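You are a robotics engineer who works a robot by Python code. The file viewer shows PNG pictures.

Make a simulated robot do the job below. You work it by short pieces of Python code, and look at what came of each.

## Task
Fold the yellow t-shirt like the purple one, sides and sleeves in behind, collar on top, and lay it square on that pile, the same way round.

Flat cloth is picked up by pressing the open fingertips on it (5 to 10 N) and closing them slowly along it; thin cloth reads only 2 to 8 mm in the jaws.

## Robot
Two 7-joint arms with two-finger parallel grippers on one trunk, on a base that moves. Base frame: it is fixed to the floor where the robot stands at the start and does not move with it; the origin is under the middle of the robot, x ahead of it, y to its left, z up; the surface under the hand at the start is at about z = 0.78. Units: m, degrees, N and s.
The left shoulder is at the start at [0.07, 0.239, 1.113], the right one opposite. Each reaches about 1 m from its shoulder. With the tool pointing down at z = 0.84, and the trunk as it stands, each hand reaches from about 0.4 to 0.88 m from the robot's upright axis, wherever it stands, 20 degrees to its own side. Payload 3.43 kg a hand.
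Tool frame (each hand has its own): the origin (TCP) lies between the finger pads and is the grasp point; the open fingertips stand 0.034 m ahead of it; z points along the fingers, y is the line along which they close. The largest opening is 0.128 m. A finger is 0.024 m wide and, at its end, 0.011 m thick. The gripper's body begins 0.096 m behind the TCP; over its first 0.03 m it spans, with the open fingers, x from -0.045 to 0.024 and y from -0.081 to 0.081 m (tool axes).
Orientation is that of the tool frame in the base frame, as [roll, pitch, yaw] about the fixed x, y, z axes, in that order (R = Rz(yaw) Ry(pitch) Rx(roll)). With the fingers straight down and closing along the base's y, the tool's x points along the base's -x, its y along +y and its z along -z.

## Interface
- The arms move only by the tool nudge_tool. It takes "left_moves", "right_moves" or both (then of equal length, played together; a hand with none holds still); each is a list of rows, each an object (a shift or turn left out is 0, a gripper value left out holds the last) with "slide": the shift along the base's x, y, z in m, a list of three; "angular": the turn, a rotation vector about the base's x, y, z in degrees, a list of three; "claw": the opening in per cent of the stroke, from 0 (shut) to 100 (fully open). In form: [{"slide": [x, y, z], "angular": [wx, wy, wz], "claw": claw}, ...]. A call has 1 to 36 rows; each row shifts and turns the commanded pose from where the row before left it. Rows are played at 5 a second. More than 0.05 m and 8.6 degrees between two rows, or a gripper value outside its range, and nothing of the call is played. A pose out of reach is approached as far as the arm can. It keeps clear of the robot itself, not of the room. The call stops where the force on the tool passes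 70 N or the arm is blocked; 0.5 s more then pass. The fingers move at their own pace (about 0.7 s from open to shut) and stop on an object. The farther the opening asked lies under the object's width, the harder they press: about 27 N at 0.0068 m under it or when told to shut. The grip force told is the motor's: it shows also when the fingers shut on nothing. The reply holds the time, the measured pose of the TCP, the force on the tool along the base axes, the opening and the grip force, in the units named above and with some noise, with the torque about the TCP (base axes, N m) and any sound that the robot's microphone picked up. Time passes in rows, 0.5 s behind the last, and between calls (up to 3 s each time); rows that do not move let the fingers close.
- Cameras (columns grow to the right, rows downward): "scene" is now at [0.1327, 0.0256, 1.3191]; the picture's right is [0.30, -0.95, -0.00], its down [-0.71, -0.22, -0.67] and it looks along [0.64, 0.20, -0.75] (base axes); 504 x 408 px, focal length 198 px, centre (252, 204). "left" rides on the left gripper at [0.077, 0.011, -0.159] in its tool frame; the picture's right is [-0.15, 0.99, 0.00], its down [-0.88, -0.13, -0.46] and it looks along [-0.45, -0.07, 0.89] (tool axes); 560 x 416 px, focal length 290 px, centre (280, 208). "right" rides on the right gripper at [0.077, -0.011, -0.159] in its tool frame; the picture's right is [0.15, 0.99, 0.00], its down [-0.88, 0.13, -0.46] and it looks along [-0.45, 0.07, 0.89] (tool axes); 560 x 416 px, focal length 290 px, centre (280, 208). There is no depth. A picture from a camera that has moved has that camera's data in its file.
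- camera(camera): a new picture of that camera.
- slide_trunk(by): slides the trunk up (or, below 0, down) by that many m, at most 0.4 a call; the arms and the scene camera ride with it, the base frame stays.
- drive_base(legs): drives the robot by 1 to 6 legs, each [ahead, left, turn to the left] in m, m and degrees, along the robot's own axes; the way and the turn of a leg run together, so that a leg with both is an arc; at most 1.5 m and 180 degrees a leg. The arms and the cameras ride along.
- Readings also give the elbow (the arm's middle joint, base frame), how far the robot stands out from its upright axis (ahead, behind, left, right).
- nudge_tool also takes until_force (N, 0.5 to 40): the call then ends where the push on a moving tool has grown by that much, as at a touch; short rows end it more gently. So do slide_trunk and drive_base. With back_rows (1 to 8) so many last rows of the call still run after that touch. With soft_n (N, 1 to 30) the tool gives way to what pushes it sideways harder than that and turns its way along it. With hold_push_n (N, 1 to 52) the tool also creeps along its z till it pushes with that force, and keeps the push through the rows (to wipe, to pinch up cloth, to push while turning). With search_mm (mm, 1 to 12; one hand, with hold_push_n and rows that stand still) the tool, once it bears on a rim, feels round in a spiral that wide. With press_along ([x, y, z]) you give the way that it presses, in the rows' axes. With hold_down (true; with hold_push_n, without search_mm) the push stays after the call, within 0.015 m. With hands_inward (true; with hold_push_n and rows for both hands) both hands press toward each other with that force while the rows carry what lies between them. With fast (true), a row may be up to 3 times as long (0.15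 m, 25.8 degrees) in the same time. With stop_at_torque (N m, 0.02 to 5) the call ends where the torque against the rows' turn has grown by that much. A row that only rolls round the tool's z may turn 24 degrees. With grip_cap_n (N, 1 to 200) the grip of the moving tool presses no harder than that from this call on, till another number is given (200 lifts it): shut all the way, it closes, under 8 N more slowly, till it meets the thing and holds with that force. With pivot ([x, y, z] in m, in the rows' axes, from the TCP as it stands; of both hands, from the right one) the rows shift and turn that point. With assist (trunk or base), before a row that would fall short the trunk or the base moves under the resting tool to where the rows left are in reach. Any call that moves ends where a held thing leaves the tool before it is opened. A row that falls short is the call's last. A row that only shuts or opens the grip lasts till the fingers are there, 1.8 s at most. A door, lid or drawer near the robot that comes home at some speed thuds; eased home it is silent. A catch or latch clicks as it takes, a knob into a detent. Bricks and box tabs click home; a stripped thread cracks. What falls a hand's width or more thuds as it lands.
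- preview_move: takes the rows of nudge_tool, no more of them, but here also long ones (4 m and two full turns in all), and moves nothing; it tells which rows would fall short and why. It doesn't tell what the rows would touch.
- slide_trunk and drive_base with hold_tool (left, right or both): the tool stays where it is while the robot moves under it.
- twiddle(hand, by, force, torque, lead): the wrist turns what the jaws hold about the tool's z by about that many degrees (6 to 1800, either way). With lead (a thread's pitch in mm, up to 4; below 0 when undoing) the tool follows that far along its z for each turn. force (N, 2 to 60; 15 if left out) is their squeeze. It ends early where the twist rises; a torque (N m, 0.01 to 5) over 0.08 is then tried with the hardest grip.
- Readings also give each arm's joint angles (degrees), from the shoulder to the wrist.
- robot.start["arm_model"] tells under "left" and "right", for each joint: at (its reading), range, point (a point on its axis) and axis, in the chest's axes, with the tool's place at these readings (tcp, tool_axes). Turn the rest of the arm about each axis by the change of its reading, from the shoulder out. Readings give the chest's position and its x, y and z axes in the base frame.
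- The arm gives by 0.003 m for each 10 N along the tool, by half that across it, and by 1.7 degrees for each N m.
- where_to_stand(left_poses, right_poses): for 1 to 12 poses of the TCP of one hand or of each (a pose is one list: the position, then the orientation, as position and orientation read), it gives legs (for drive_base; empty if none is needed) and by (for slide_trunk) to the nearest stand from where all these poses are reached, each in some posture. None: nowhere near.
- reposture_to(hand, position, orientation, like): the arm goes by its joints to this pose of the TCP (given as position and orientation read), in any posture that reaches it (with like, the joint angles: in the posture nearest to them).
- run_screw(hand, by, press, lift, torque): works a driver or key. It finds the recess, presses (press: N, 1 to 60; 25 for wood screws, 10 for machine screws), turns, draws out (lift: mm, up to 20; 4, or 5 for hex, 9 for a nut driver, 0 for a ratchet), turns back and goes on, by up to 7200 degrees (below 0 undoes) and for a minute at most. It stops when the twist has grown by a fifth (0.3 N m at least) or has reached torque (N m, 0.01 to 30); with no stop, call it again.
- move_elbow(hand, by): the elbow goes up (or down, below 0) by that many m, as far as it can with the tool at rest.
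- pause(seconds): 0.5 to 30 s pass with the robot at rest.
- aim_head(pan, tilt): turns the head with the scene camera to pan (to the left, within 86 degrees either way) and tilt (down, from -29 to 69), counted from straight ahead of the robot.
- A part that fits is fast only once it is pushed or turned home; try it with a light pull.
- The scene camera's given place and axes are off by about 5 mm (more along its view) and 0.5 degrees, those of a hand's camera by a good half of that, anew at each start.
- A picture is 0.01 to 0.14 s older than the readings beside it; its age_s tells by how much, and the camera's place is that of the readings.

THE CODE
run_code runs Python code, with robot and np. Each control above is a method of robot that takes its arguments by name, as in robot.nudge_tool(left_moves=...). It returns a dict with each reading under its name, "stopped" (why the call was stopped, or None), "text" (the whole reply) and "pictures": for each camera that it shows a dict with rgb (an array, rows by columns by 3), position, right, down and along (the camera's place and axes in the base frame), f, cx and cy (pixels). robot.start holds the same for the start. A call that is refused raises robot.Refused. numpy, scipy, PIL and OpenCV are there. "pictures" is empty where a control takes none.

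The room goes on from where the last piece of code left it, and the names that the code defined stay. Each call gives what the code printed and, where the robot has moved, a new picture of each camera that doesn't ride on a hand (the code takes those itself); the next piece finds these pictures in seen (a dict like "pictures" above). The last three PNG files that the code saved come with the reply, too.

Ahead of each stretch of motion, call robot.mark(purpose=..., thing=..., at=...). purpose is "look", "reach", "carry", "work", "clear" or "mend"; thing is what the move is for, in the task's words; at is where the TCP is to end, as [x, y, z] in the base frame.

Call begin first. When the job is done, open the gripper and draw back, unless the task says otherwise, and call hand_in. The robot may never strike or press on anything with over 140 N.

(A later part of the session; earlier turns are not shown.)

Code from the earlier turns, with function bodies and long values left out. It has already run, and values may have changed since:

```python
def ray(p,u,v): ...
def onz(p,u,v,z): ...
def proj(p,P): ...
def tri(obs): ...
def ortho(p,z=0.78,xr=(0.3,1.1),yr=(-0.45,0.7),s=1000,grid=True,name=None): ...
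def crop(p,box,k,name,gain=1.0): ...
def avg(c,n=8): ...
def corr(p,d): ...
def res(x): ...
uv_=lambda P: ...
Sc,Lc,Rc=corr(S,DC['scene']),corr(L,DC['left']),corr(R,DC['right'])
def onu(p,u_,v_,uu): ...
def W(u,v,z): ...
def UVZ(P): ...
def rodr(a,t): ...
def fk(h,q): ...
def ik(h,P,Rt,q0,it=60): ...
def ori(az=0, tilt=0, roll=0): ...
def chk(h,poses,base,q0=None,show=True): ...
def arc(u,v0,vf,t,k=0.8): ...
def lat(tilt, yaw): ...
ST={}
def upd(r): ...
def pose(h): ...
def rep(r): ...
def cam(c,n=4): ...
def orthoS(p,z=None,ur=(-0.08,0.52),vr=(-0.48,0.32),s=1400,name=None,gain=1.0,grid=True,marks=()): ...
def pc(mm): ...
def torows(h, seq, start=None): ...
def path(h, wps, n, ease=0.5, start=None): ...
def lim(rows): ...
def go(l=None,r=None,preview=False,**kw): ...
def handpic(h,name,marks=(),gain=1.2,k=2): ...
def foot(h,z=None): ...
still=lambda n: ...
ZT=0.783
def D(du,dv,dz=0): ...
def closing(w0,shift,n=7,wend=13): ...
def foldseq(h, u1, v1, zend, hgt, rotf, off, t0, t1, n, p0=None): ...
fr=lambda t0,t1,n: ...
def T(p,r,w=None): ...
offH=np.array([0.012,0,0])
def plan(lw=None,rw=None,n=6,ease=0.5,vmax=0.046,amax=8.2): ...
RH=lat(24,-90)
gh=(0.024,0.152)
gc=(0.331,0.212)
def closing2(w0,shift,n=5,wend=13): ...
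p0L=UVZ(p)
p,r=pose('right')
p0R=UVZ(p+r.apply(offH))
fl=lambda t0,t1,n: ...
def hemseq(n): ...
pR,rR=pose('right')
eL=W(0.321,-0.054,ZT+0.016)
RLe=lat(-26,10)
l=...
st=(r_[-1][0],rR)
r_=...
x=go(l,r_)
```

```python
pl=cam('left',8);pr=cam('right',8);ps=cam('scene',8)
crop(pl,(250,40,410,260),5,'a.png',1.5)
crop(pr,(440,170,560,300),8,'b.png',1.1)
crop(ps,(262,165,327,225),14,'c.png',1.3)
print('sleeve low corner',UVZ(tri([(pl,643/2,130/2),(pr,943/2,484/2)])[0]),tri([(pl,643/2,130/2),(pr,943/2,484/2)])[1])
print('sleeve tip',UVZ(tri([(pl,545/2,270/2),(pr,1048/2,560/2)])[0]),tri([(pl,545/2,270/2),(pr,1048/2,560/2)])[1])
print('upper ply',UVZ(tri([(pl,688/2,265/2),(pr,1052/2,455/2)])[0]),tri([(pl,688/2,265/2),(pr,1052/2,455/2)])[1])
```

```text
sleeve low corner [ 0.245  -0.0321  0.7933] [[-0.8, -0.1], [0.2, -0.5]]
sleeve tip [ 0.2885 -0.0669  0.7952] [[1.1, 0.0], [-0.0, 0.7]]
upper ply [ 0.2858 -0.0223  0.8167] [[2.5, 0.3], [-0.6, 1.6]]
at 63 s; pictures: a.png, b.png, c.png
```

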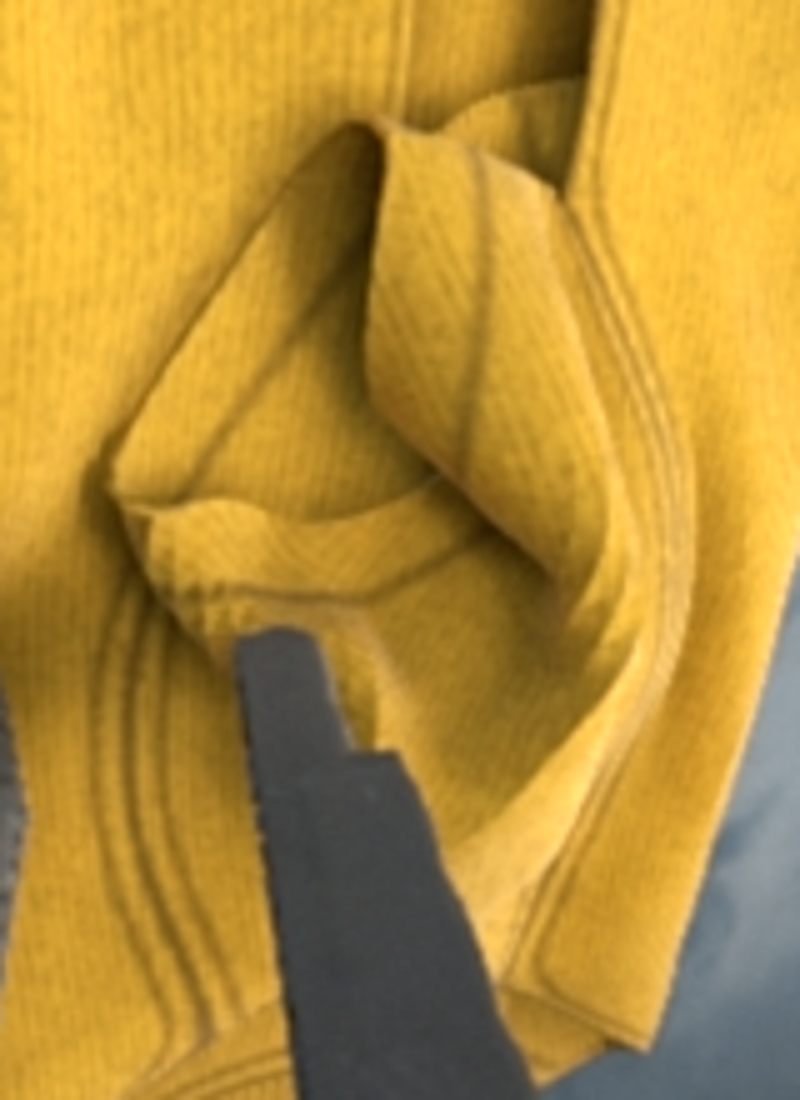

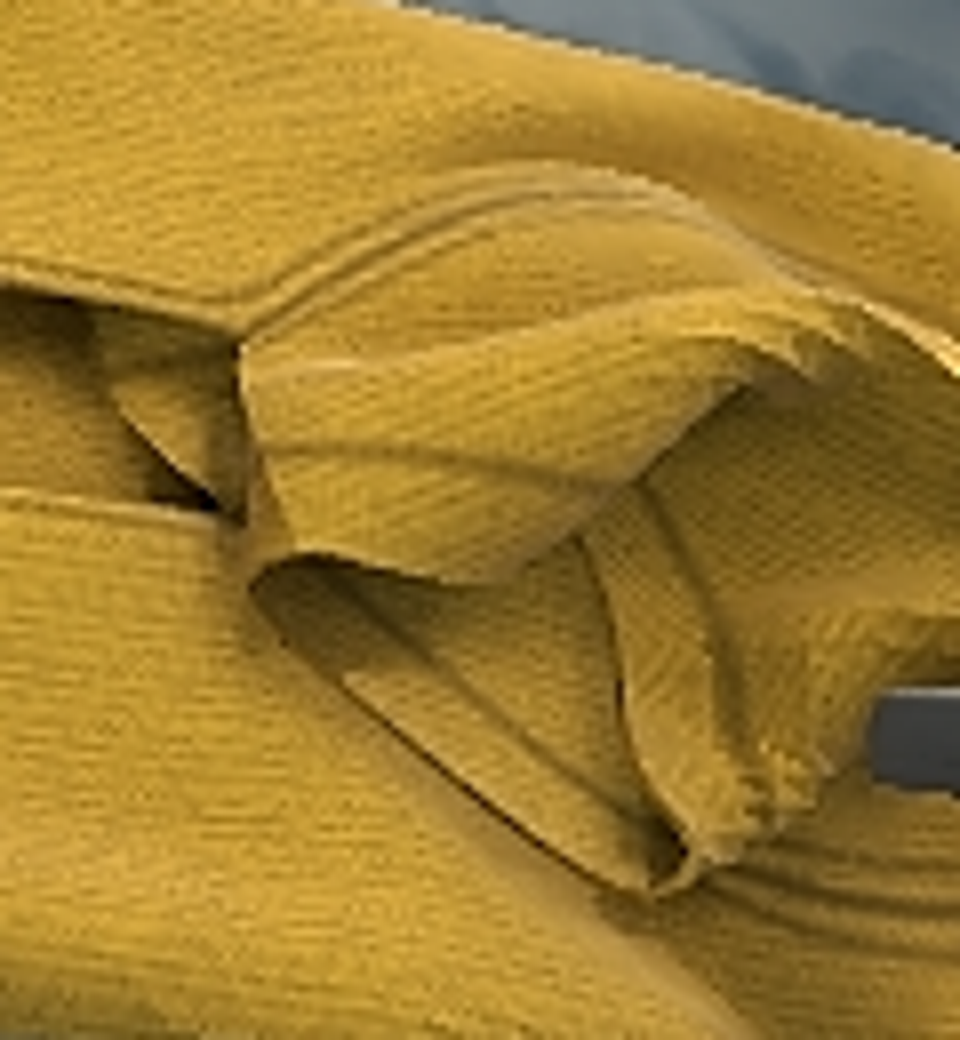

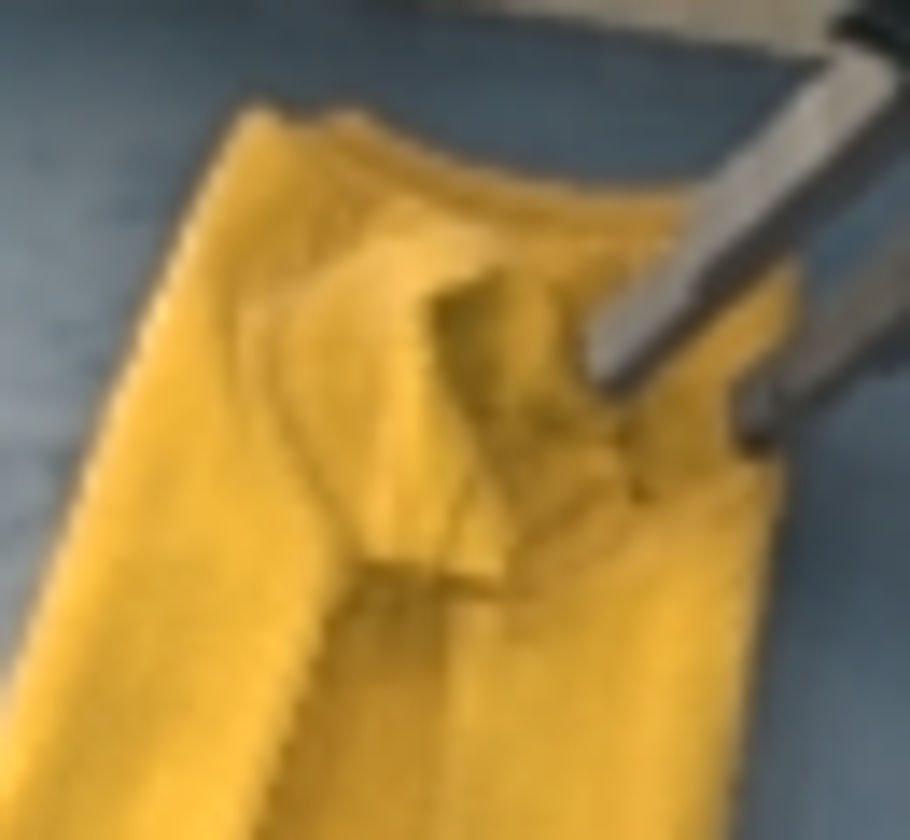

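```python
robot.mark(purpose='mend',thing='bulging left sleeve of the yellow t-shirt',at=W(0.318,0.057,0.82).tolist())
RS2=lat(8,0)
l,_=plan([(0.25,W(0.32,-0.068,0.842),lat(-20,8),26),(0.65,W(0.319,0.05,0.845),lat(4,1),13),(1,W(0.318,0.058,0.7885),RS2,0)],None,n=13)
x=go(l,None)
x=rep(robot.nudge_tool(left_moves=still(4),hold_push_n=4,press_along=[0,0,-1]))
pl=handpic('left','a.png')
def spread(h,R_,sgn,wmax,n=11):
    yv=R_.apply([0,sgn,0]);ws=np.linspace(0,wmax,n+1)
    return [{'slide':(yv*(ws[i+1]-ws[i])/2000).tolist(),'claw':pc(ws[i])} for i in range(n)]+[{'slide':[0,0,0],'claw':pc(wmax)}]
if ST['left_contact_force'][2]>2:
    x=rep(robot.nudge_tool(left_moves=spread('left',RS2,-1,122)))
    pl=handpic('left','a.png');pr=handpic('right','b.png');orthoS(cam('scene'),name='c.png',gain=1.2)
```

```text
{'left_moves': (np.float64(0.042), np.float64(6.0))}
t 66.0 stopped: None
  left tip [0.3173 0.0586 0.7891] F [-0.4, 0.1, 1.0] w 0.0 21.0 q [  97   24 -111   84  -77   66 -124] elb [0.521, 0.533, 1.152]
  right tip [ 0.0392 -0.0502  0.8651] F [0.7, 2.0, 1.0] w 0.0478 0.1 q [ 76  55 -94 138 -96  29 -16] elb [0.507, -0.438, 1.047]
t 67.2 stopped: None
  left tip [0.3177 0.0591 0.787 ] F [-0.4, 0.3, 2.1] w 0.0 20.5 q [  97   24 -111   84  -77   66 -124] elb [0.521, 0.533, 1.15]
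  right tip [ 0.0391 -0.0503  0.8651] F [0.8, 2.2, 1.3] w 0.0478 0.0 q [ 76  55 -94 138 -96  29 -16] elb [0.507, -0.438, 1.047]
t 70.2 stopped: None
  left tip [ 0.3173 -0.0013  0.7952] F [-0.7, 0.9, 0.0] w 0.1222 0.0 q [  96   18 -109   80  -76   67 -121] elb [0.541, 0.489, 1.15]
  right tip [ 0.0392 -0.0504  0.865 ] F [0.7, 2.1, 0.9] w 0.0478 0.0 q [ 76  55 -94 138 -96  29 -16] elb [0.507, -0.438, 1.047]
at 70 s; pictures: scene, a.png, b.png, c.png
```

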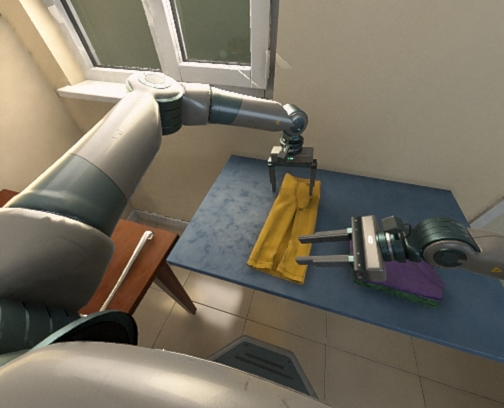

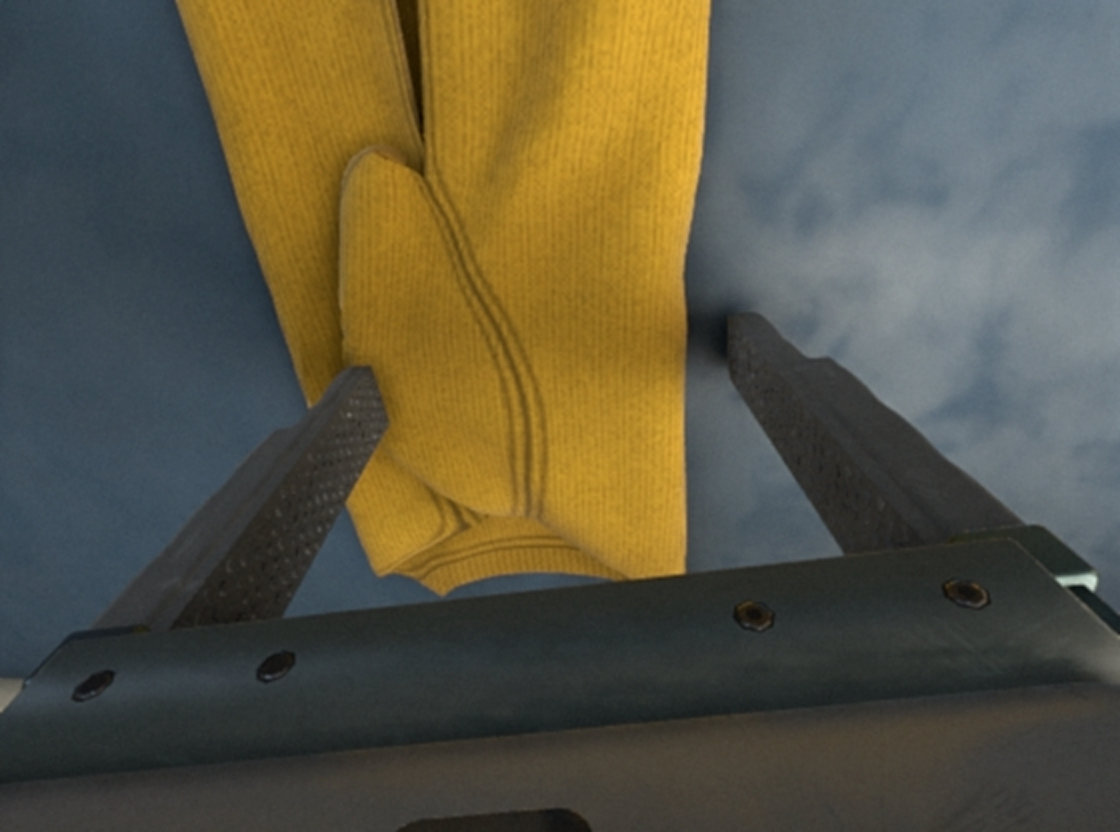

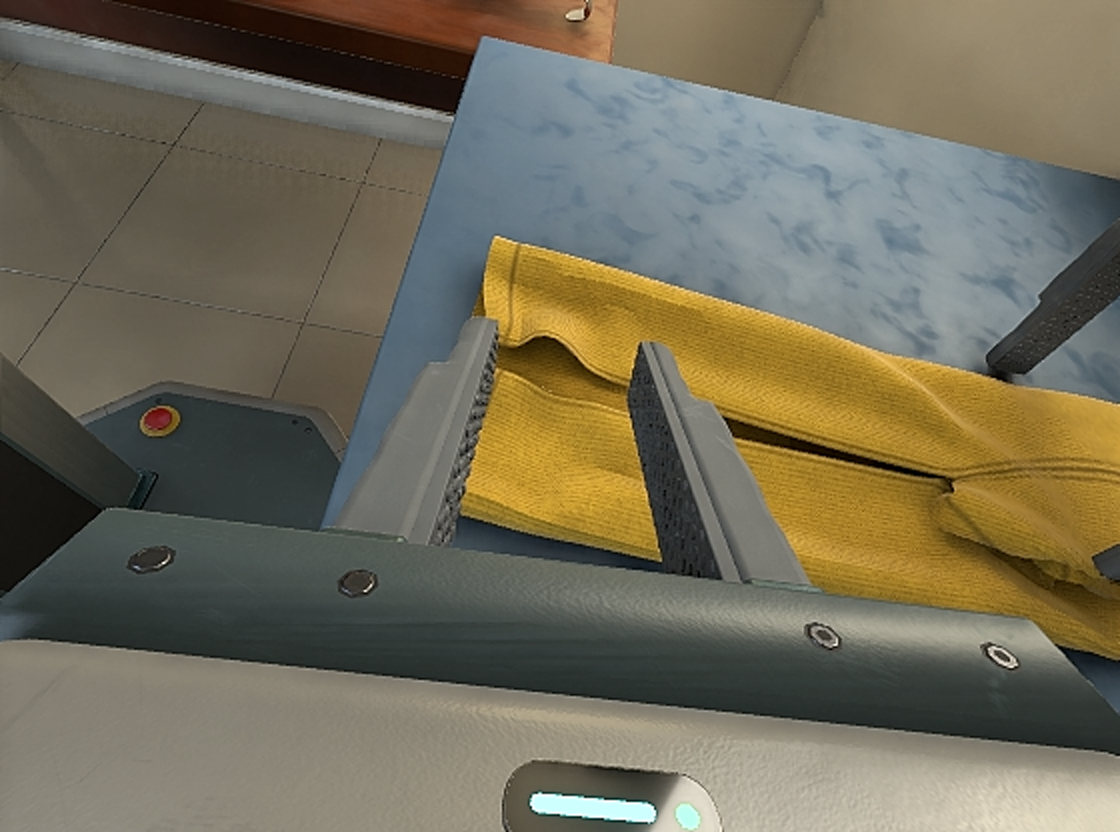

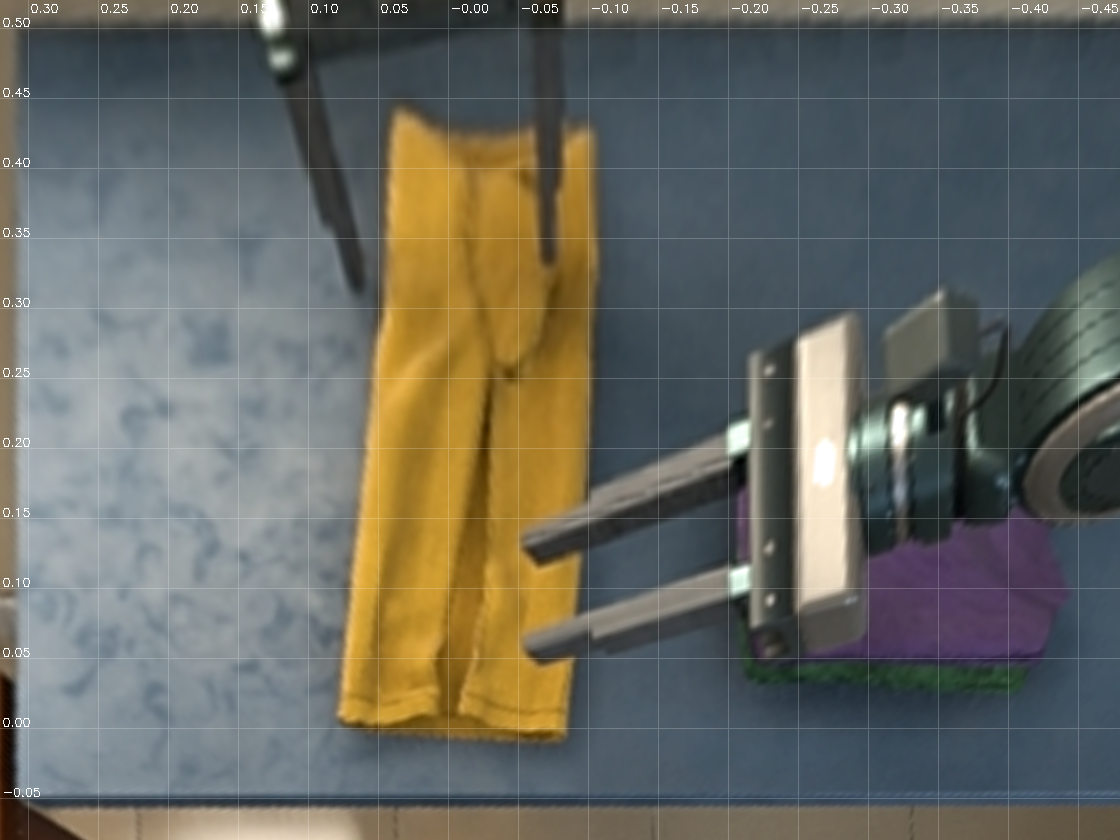

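```python
ps=cam('scene',8);pl=cam('left',6)
crop(Sc,(205,80,250,120),16,'a.png',1.0)
crop(ps,(250,90,295,130),16,'b.png',1.0)
orthoS(pl,name='c.png',ur=(0.14,0.48),vr=(-0.16,0.14),s=2800,gain=1.3,z=0.788)
bp=ST['chest position'];base=(bp[0]-0.004,bp[1],7.4,bp[2]-1.113);print(base)
ts=np.linspace(0,1,5)
for y0 in (90,270):
  print('start yaw',y0)
  for h,s,v in(('left',1,0.055),('right',-1,-0.095)):
    q0=[90,30,-100,70,-80,60,-30+(y0-90)]
    chk(h,[(W(0.21+0.2*np.cos(np.pi*t),v,ZT+0.01+0.15*np.sin(np.pi*t)),lat(s*(45+20*t),s*(y0-180*t))) for t in ts],base,q0)
```

```text
(0.1046, 0.0865, 7.4, 0.00029999999999996696)
start yaw 90
left [0.41  0.055 0.793] [ 75  27 -79  54 -60  68 -74] 0.0 0.0 elb [0.45 0.4  1.02] wr [0.77 0.28 0.98]
left [0.351 0.055 0.899] [  75   37  -70   76  -63   69 -104] 0.0 0.0 elb [0.42 0.47 1.03] wr [0.71 0.3  1.07]
left [0.21  0.055 0.943] [  62   49  -53  109  -69   65 -130] 0.0 0.0 elb [0.34 0.54 0.99] wr [0.56 0.31 1.1 ]
left [0.069 0.055 0.899] [  28   49  -24  133  -80   69 -166] 0.0 0.0 elb [0.23 0.55 0.87] wr [0.42 0.32 1.03]
left [0.01  0.055 0.793] [  -1   33   -6  133  -88   80 -172] 0.0 55.9 elb [0.1  0.47 0.75] wr [0.36 0.33 0.91]
right [ 0.41  -0.095  0.793] [ 75  23 -79  53 -61  67 -72] 0.0 0.0 elb [ 0.46 -0.38  1.02] wr [ 0.77 -0.25  0.98]
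right [ 0.351 -0.095  0.899] [  76   33  -71   76  -64   67 -102] 0.0 0.0 elb [ 0.43 -0.45  1.03] wr [ 0.71 -0.26  1.07]
right [ 0.21  -0.095  0.943] [  65   45  -56  108  -71   64 -127] 0.0 0.0 elb [ 0.36 -0.53  0.99] wr [ 0.57 -0.28  1.1 ]
right [ 0.069 -0.095  0.899] [  37   50  -37  133  -83   62 -163] 0.0 0.0 elb [ 0.26 -0.55  0.9 ] wr [ 0.43 -0.29  1.03]
right [ 0.01  -0.095  0.793] [   9   45  -26  133  -89   60 -172] 0.0 52.6 elb [ 0.14 -0.53  0.81] wr [ 0.37 -0.3   0.91]
start yaw 270
left [0.41  0.055 0.793] [ 76  27 -82  54 -57  67 105] 0.0 0.0 elb [0.45 0.4  1.03] wr [0.77 0.28 0.98]
left [0.351 0.055 0.899] [ 78  38 -75  76 -59  66  75] 0.0 0.0 elb [0.42 0.48 1.05] wr [0.71 0.3  1.07]
left [0.21  0.055 0.943] [ 72  52 -67 109 -63  57  46] 0.0 0.0 elb [0.34 0.56 1.04] wr [0.56 0.31 1.1 ]
left [0.069 0.055 0.899] [ 54  64 -61 133 -71  44   7] 0.0 0.0 elb [0.25 0.61 1.  ] wr [0.42 0.32 1.03]
left [0.01  0.055 0.793] [ 31  66 -60 133 -74  34 -56] 0.0 0.0 elb [0.18 0.62 0.95] wr [0.36 0.34 0.91]
right [ 0.41  -0.095  0.793] [ 76  23 -83  53 -58  66 107] 0.0 0.0 elb [ 0.46 -0.38  1.02] wr [ 0.77 -0.25  0.98]
right [ 0.351 -0.095  0.899] [ 78  34 -76  76 -60  65  77] 0.0 0.0 elb [ 0.43 -0.45  1.05] wr [ 0.71 -0.26  1.07]
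right [ 0.21  -0.095  0.943] [ 73  48 -68 108 -66  56  50] 0.0 0.0 elb [ 0.36 -0.54  1.03] wr [ 0.57 -0.28  1.1 ]
right [ 0.069 -0.095  0.899] [ 56  59 -64 133 -77  44  14] 0.0 0.0 elb [ 0.28 -0.59  0.99] wr [ 0.43 -0.29  1.03]
right [ 0.01  -0.095  0.793] [ 35  61 -64 133 -82  34 -48] 0.0 0.0 elb [ 0.21 -0.6   0.93] wr [ 0.37 -0.3   0.91]
at 70 s; pictures: a.png, b.png, c.png
```

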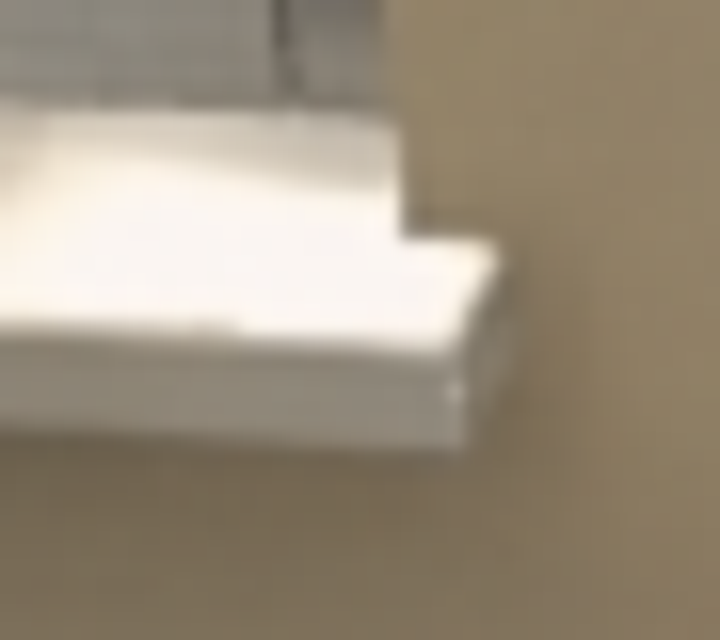

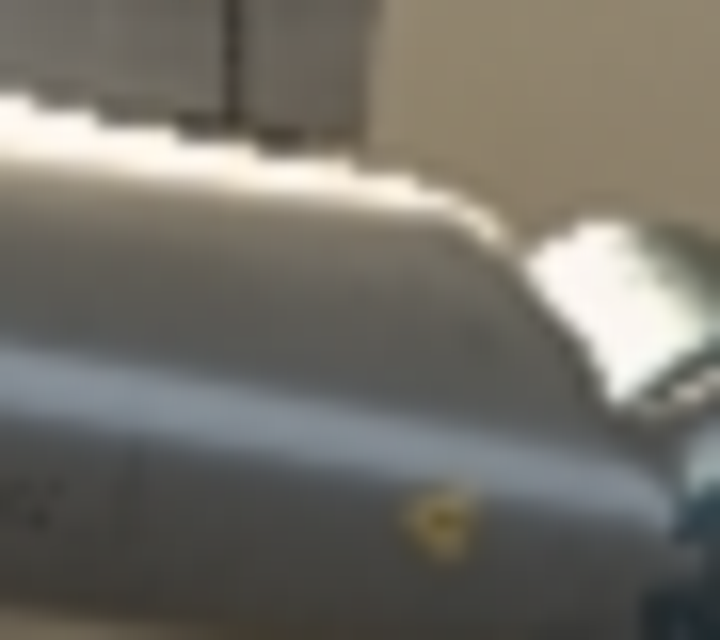

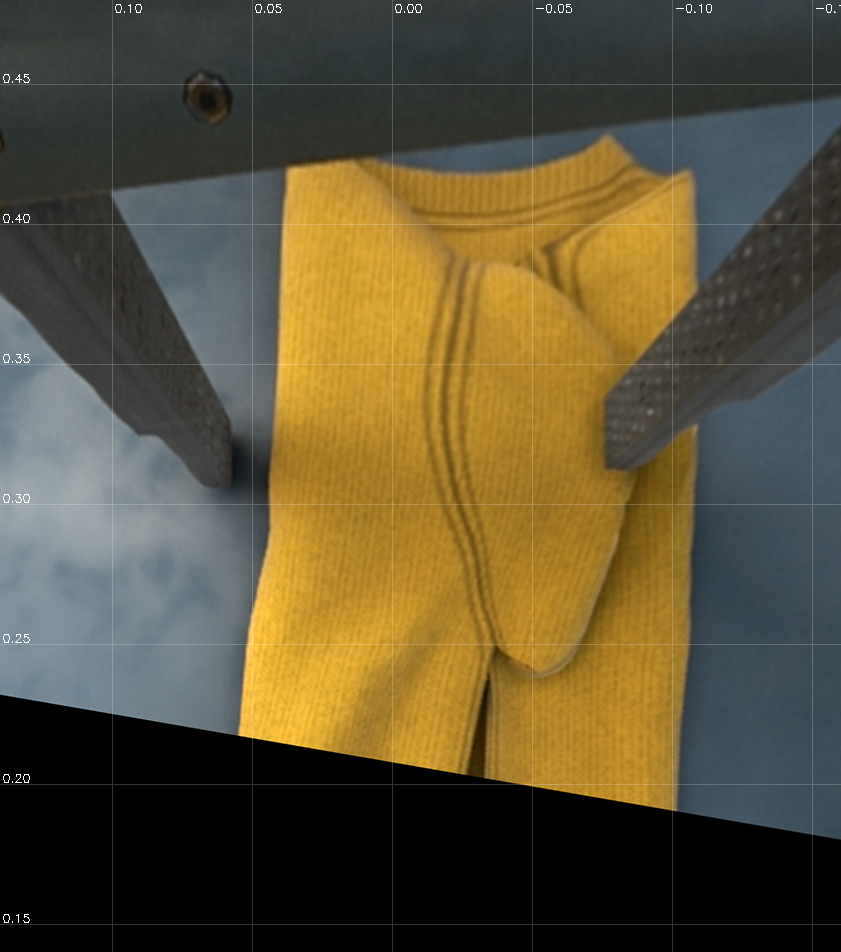

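```python
for a,b in [((205+498/16,80+243/16),(281,109.5)),((205+455/16,80+352/16),(277,115.5)),((205+463/16,80+448/16),(277.5,122.5))]:
    X,e=tri([(Sc,*a),(ps,*b)]);print(UVZ(X),e,onu(Sc,*a,0.515))
offC=np.array([0.012,0,0])
RRg=ori(65,42,0);RLd=ori(-90,28,0)
gR=(0.398,-0.098)
lw=[(0.14,W(0.305,0.0,0.84),lat(8,20),100),(0.36,W(0.27,0.01,0.875),lat(10,100),60),(0.58,W(0.275,0.01,0.875),lat(16,180),50),(0.82,W(0.32,0.005,0.84),lat(25,255),50),(1,W(0.335,0.002,0.797)-RLd.apply(offC),RLd,50)]
rw=[(0.3,W(0.16,-0.10,0.90),lat(-45,-160),40),(0.55,W(0.28,-0.115,0.89),lat(-42,-225),34),(0.8,W(0.38,-0.105,0.85),ori(70,42,10),32),(1,W(*gR,ZT+0.022)-RRg.apply(offC),RRg,32)]
l=path('left',lw,36,0.1);r_=path('right',rw,36,0.1)
x=go(l,r_,preview=True)
```

```text
[0.4433 0.0888 1.0379] [[0.1, -0.2], [-0.2, 0.2]] [0.515  0.1063 1.0114]
[0.457  0.1036 1.0089] [[0.3, -0.6], [-0.4, 0.6]] [0.515  0.1197 0.984 ]
[0.4231 0.0945 1.0004] [[0.4, -0.6], [-0.5, 0.7]] [0.515  0.1194 0.9593]
{'left_moves': (np.float64(0.01), np.float64(10.6)), 'right_moves': (np.float64(0.015), np.float64(7.6))}
every row is in reach
at 70 s; pictures: scene
```

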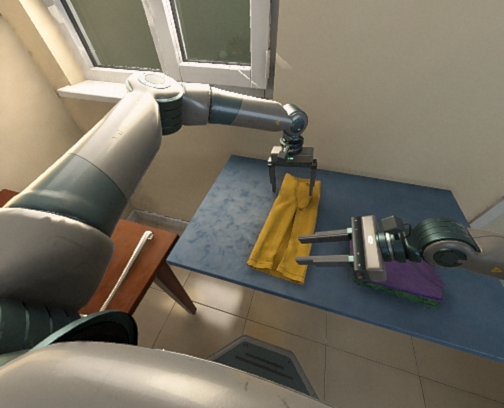

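```python
lw=[(0.07,W(0.31,-0.001,0.835),lat(8,12),110),(0.37,W(0.27,0.01,0.865),lat(11,95),60),(0.67,W(0.275,0.01,0.86),lat(17,178),50),(0.9,W(0.325,-0.004,0.83),lat(25,243),50),(1,W(0.335,0.002,0.800)-RLd.apply(offC),RLd,50)]
l=path('left',lw,36,0.0);r_=path('right',rw,36,0.1)
robot.mark(purpose='mend',thing='left fold at the shoulder of the yellow t-shirt',at=W(0.335,0.05,0.82).tolist())
x=go(l,r_)
pl=handpic('left','a.png',foot('left',0.787));pr=handpic('right','b.png',foot('right',0.785))
orthoS(pr,name='c.png',ur=(0.2,0.48),vr=(-0.16,0.12),s=3000,gain=1.1,z=0.786,marks=[uv_(q) for q in foot('right')])
```

```text
{'left_moves': (np.float64(0.019), np.float64(7.9)), 'right_moves': (np.float64(0.015), np.float64(7.6))}
t 78.4 stopped: None
  left tip [ 0.3349 -0.0086  0.8055] F [-2.3, 0.4, 0.1] w 0.0492 0.1 q [ 105   20 -129   81  -41   42  123] elb [0.525, 0.509, 1.201]
  right tip [ 0.4025 -0.0893  0.8125] F [1.1, 1.1, 0.5] w 0.0328 0.0 q [  98   30 -119   82  -54   28  145] elb [0.61, -0.277, 1.149]
at 78 s; pictures: scene, a.png, b.png, c.png
```

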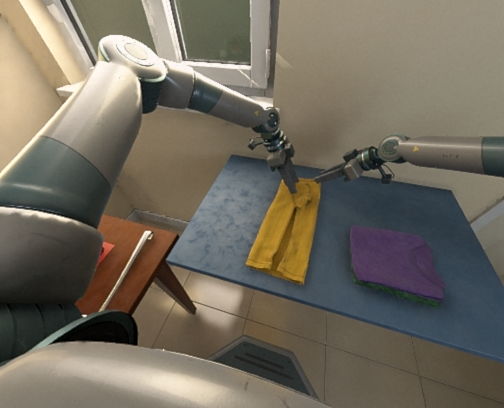

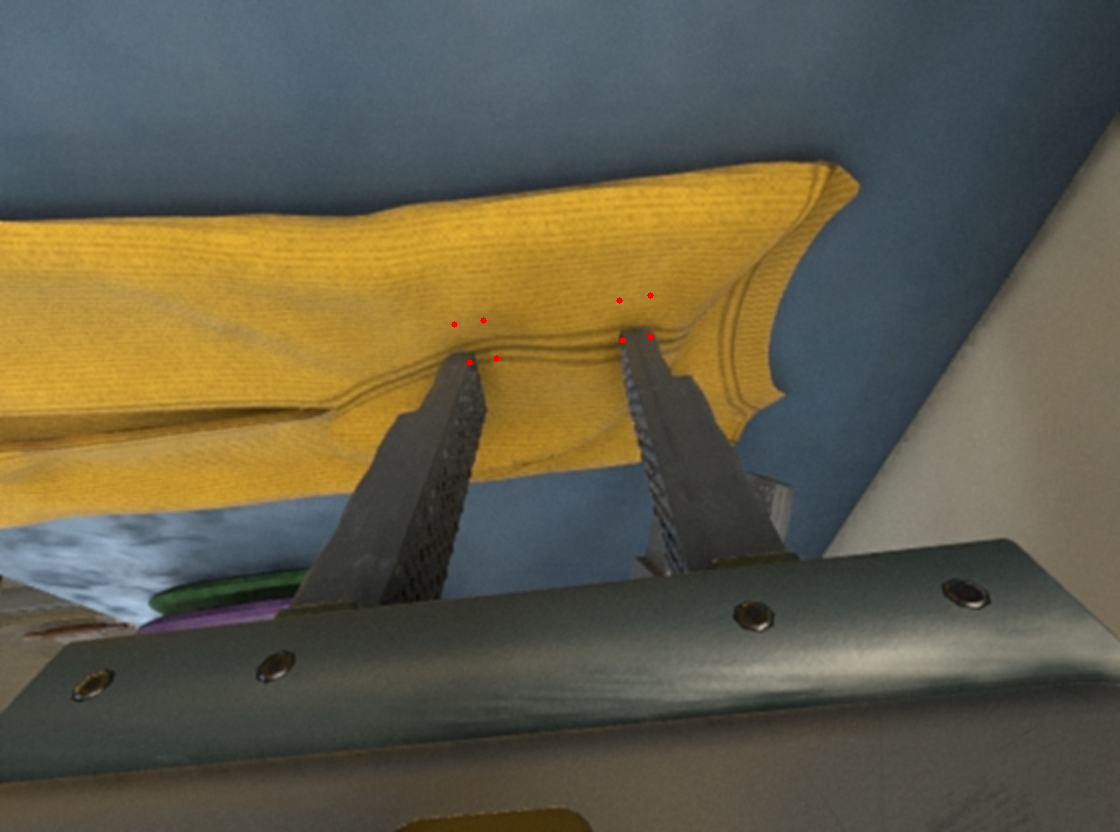

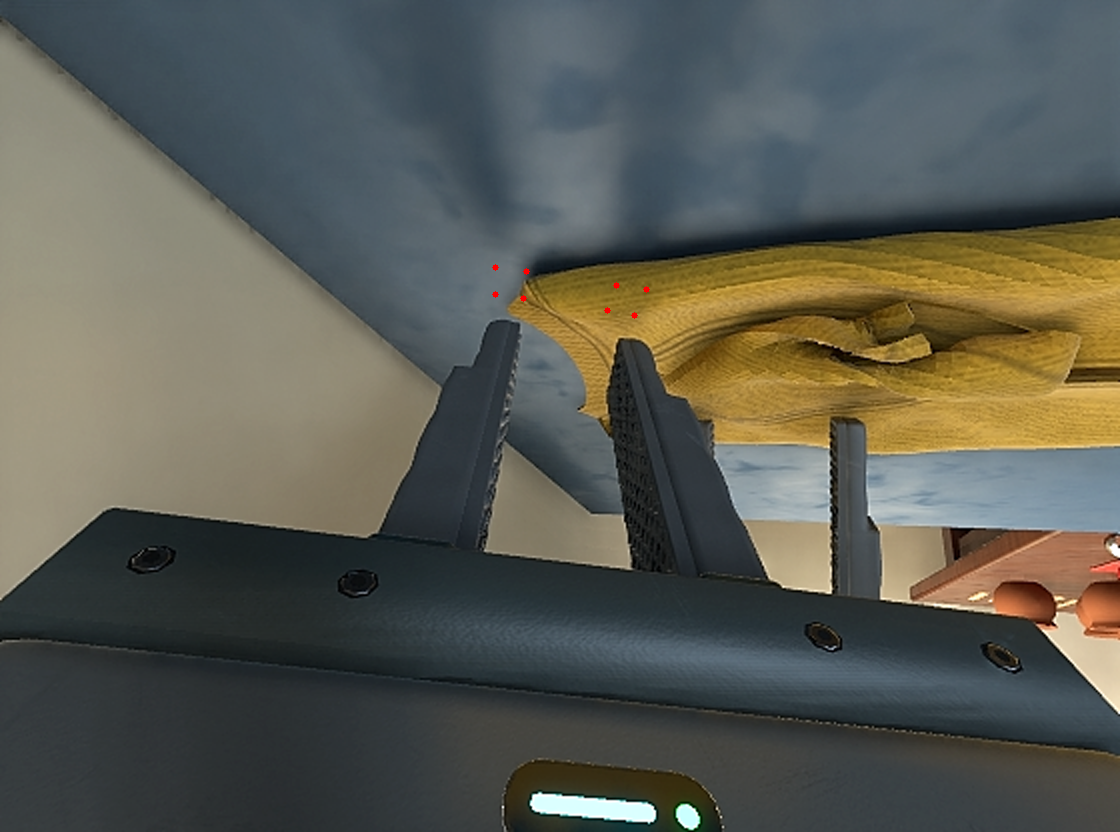

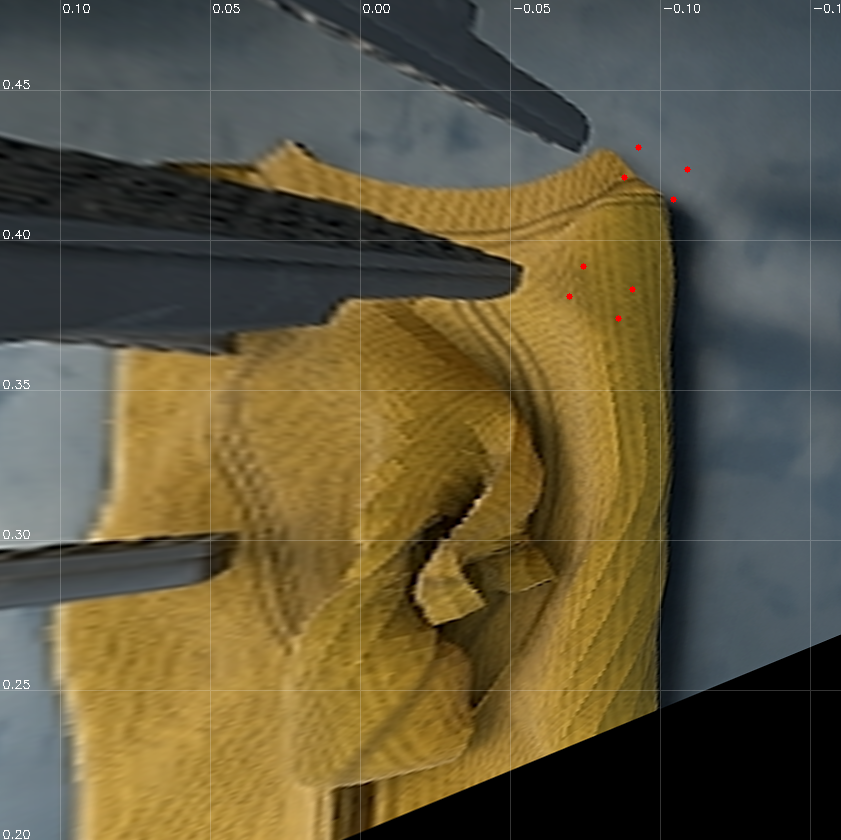

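```python
RRg=ori(72,42,0);gR=(0.388,-0.090)
l,r_=plan([(1,W(0.335,0.001,0.790)-RLd.apply(offC),RLd,None)],[(0.5,W(*gR,ZT+0.014)-RRg.apply(offC),RRg,None),(1,W(*gR,ZT+0.0035)-RRg.apply(offC),RRg,None)],n=5)
x=go(l,r_)
x=rep(robot.nudge_tool(right_moves=still(5),hold_push_n=6,press_along=[0,0,-1],hold_down=True))
pl=handpic('left','a.png');pr=handpic('right','b.png')
```

```text
{'left_moves': (np.float64(0.002), np.float64(0.1)), 'right_moves': (np.float64(0.006), np.float64(3.1))}
t 80.0 stopped: None
  left tip [ 0.3355 -0.0103  0.7955] F [-1.0, 0.2, 0.8] w 0.0492 0.1 q [ 104   20 -129   80  -41   41  122] elb [0.527, 0.507, 1.194]
  right tip [ 0.3906 -0.082   0.7949] F [0.5, 1.1, 1.5] w 0.0328 0.2 q [  93   30 -114   79  -52   33  134] elb [0.611, -0.278, 1.117]
t 81.2 stopped: None
  left tip [ 0.3354 -0.0103  0.7959] F [-1.3, 0.1, 0.7] w 0.0492 0.1 q [ 104   20 -129   80  -41   41  122] elb [0.527, 0.506, 1.194]
  right tip [ 0.3905 -0.0824  0.7916] F [0.6, 1.4, 3.7] w 0.0328 0.0 q [  92   30 -113   79  -52   33  134] elb [0.611, -0.278, 1.115]
at 81 s; pictures: scene, a.png, b.png
```

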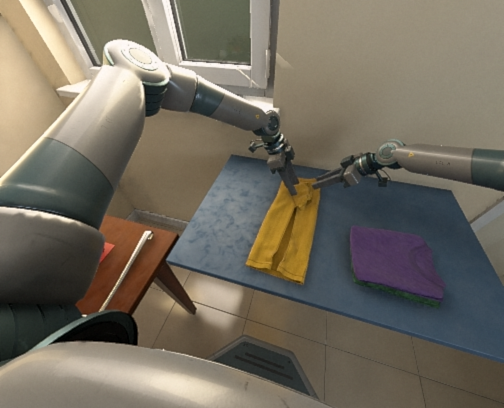

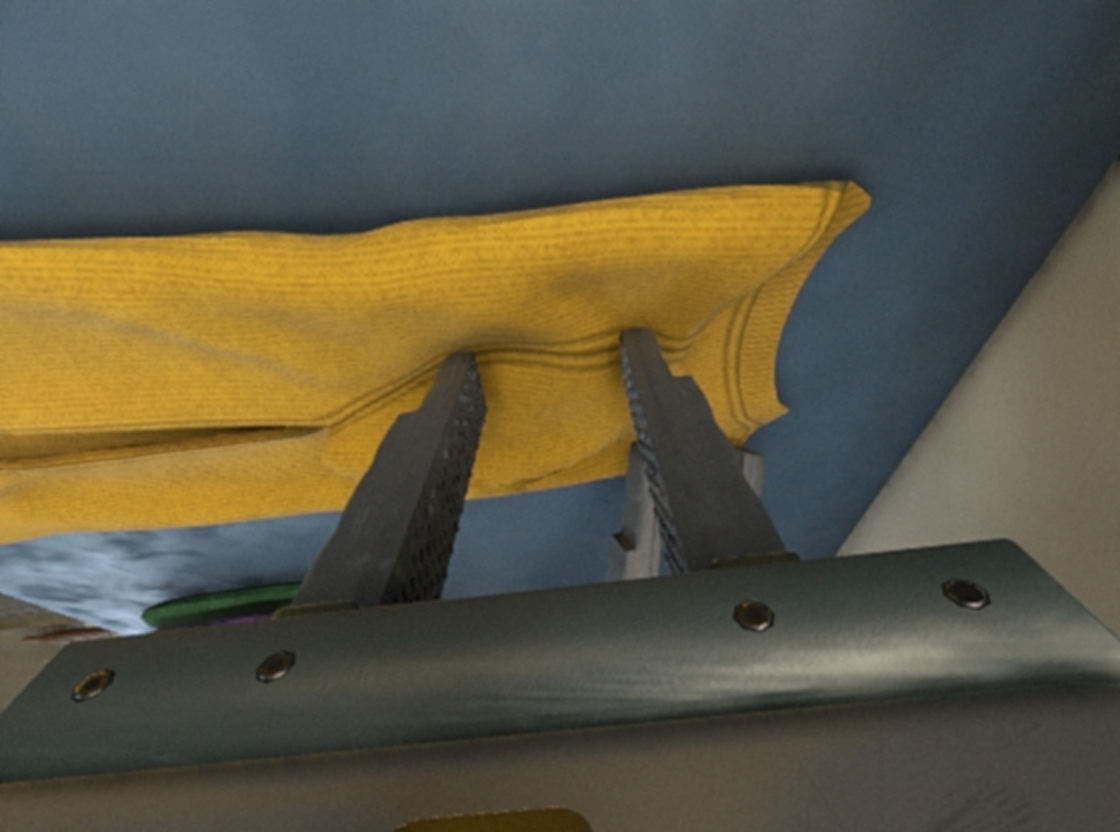

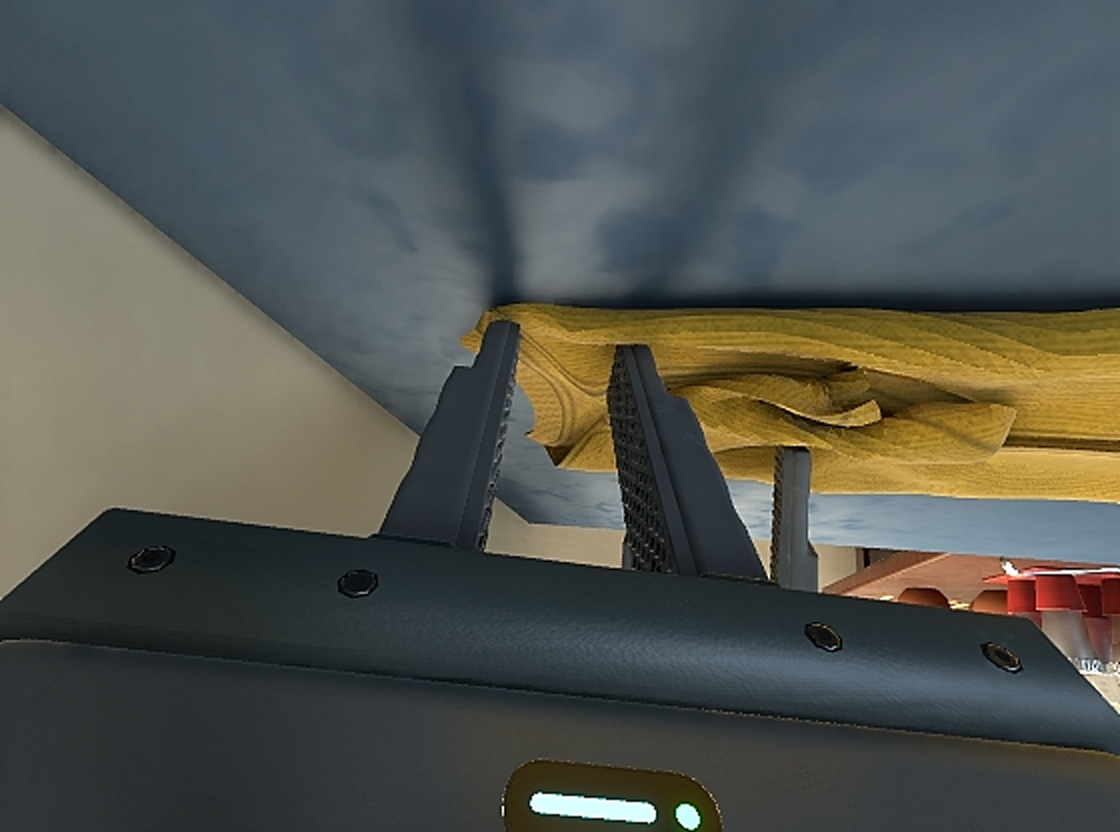

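```python
n=8
rows=[{'slide':[0,0,-0.002]}]+still(3)+[{'slide':(D(0.002,0.044)/n).tolist()} for i in range(n)]
x=rep(robot.nudge_tool(left_moves=rows,hold_push_n=2,press_along=[0,0,-1]))
pl=handpic('left','a.png');pr=handpic('right','b.png');orthoS(cam('scene',8),name='c.png',gain=1.2,vr=(-0.3,0.2),s=1700,z=0.786)
```

```text
t 84.2 stopped: None
  left tip [0.3368 0.0339 0.7921] F [-1.5, -0.7, 1.5] w 0.0492 0.1 q [ 104   24 -129   81  -41   42  119] elb [0.513, 0.537, 1.189]
  right tip [ 0.3906 -0.0825  0.7914] F [0.3, 1.7, 5.5] w 0.0328 0.1 q [  92   30 -113   79  -52   33  133] elb [0.611, -0.278, 1.113]
at 84 s; pictures: scene, a.png, b.png, c.png
```

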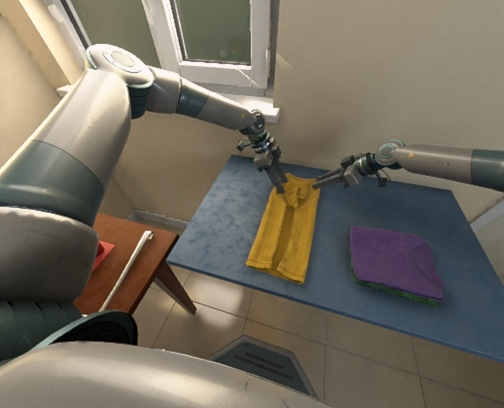

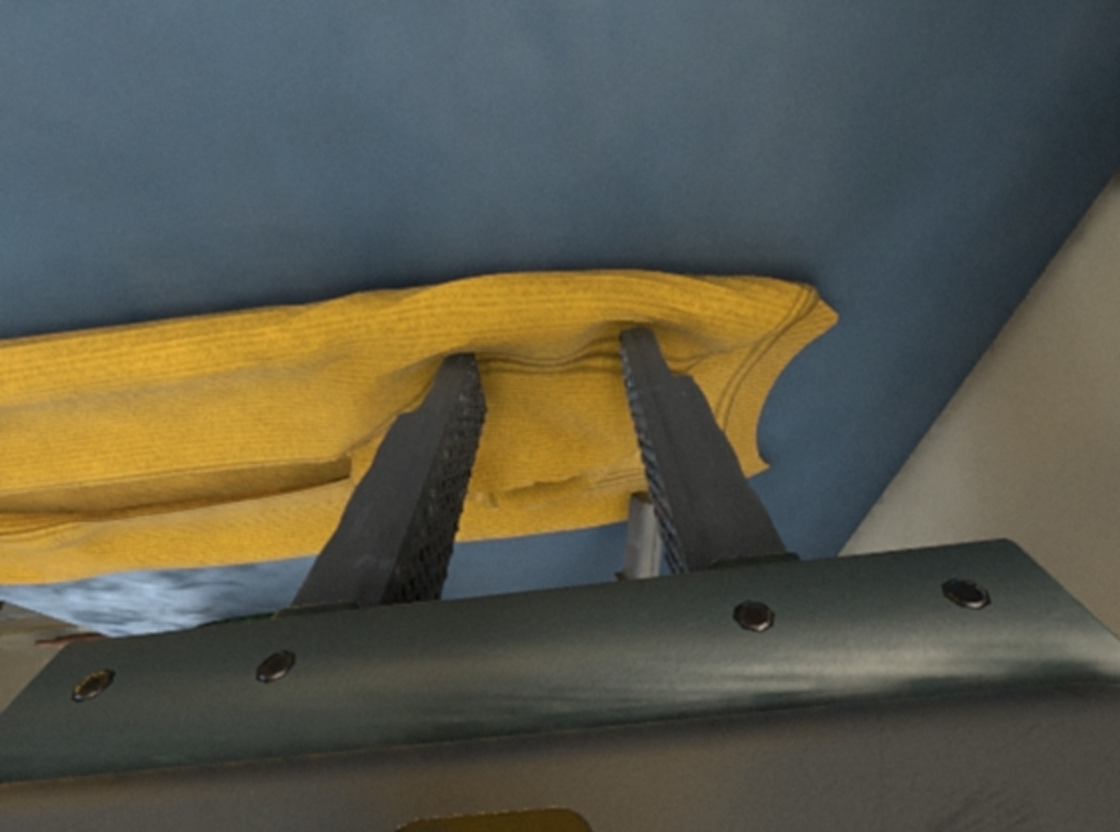

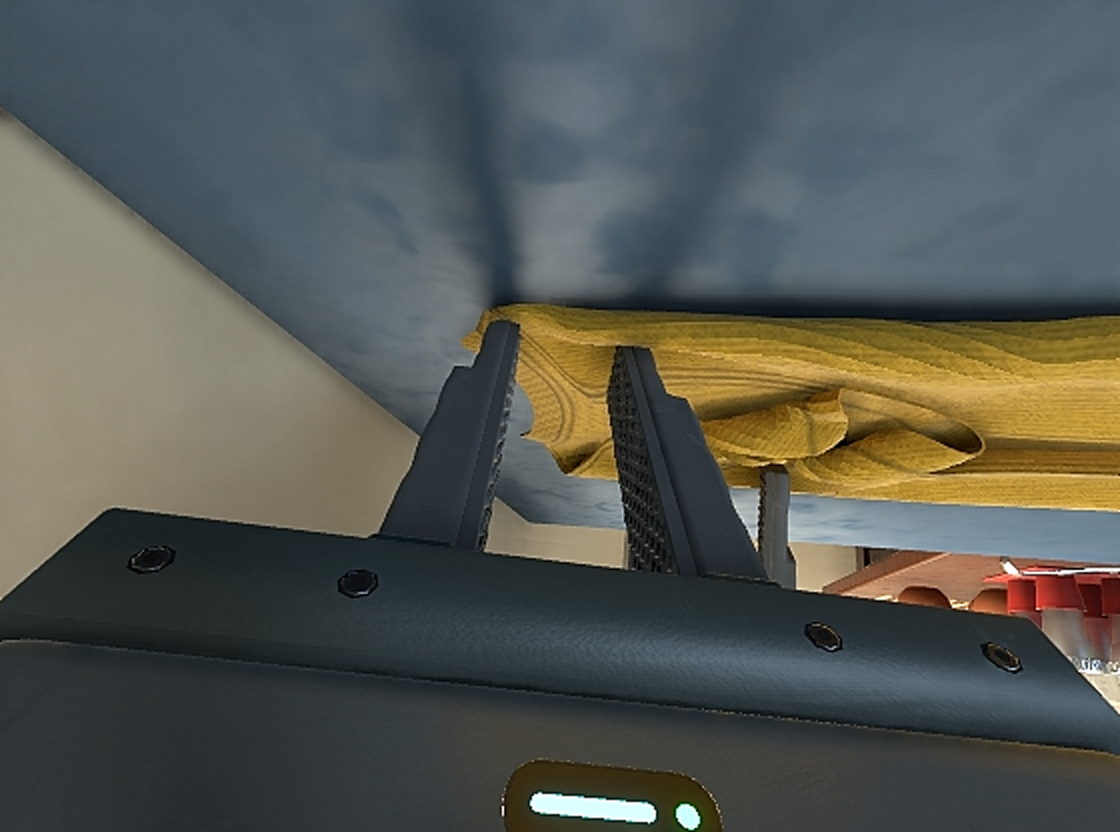

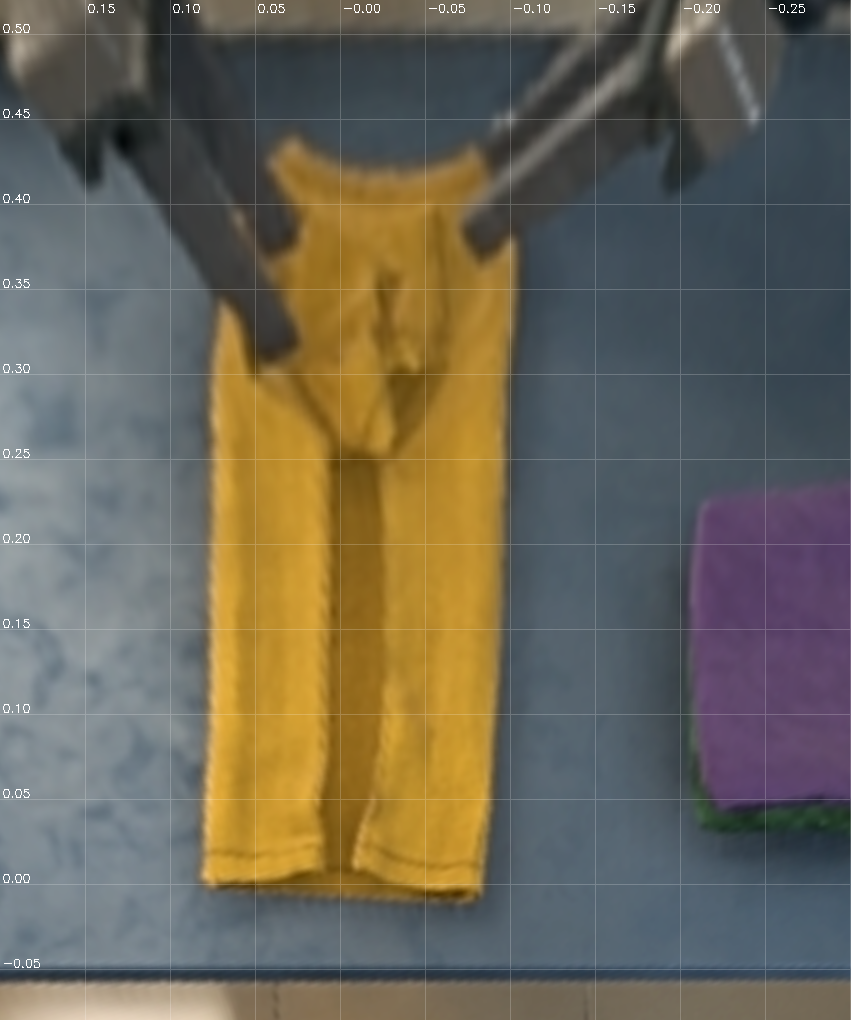

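```python
robot.mark(purpose='reach',thing='shoulder corners of the yellow t-shirt',at=W(0.39,0.06,0.815).tolist())
RLg=ori(-72,42,0)
l,_=plan([(0.4,W(0.345,0.034,0.822),ori(-86,31,0),44),(1,W(0.388,0.024,ZT+0.026)-RLg.apply(offC),RLg,32)],None,n=7)
x=go(l,None)
pl=handpic('left','a.png',foot('left',0.785));ps=cam('scene',8)
orthoS(pl,name='b.png',ur=(0.22,0.48),vr=(-0.12,0.14),s=3000,gain=1.2,z=0.785,marks=[uv_(q) for q in foot('left')])
orthoS(ps,name='c.png',gain=1.2,vr=(-0.3,0.2),s=1700,z=0.786)
```

```text
{'left_moves': (np.float64(0.013), np.float64(5.3))}
t 86.3 stopped: None
  left tip [0.3916 0.0162 0.8165] F [-1.4, 0.8, -0.6] w 0.0311 0.1 q [ 101   28 -126   80  -36   29  126] elb [0.504, 0.559, 1.17]
  right tip [ 0.3907 -0.0822  0.7914] F [0.4, 0.5, 5.3] w 0.0328 0.1 q [  92   30 -113   79  -52   33  134] elb [0.611, -0.278, 1.114]
at 86 s; pictures: scene, a.png, b.png, c.png
```

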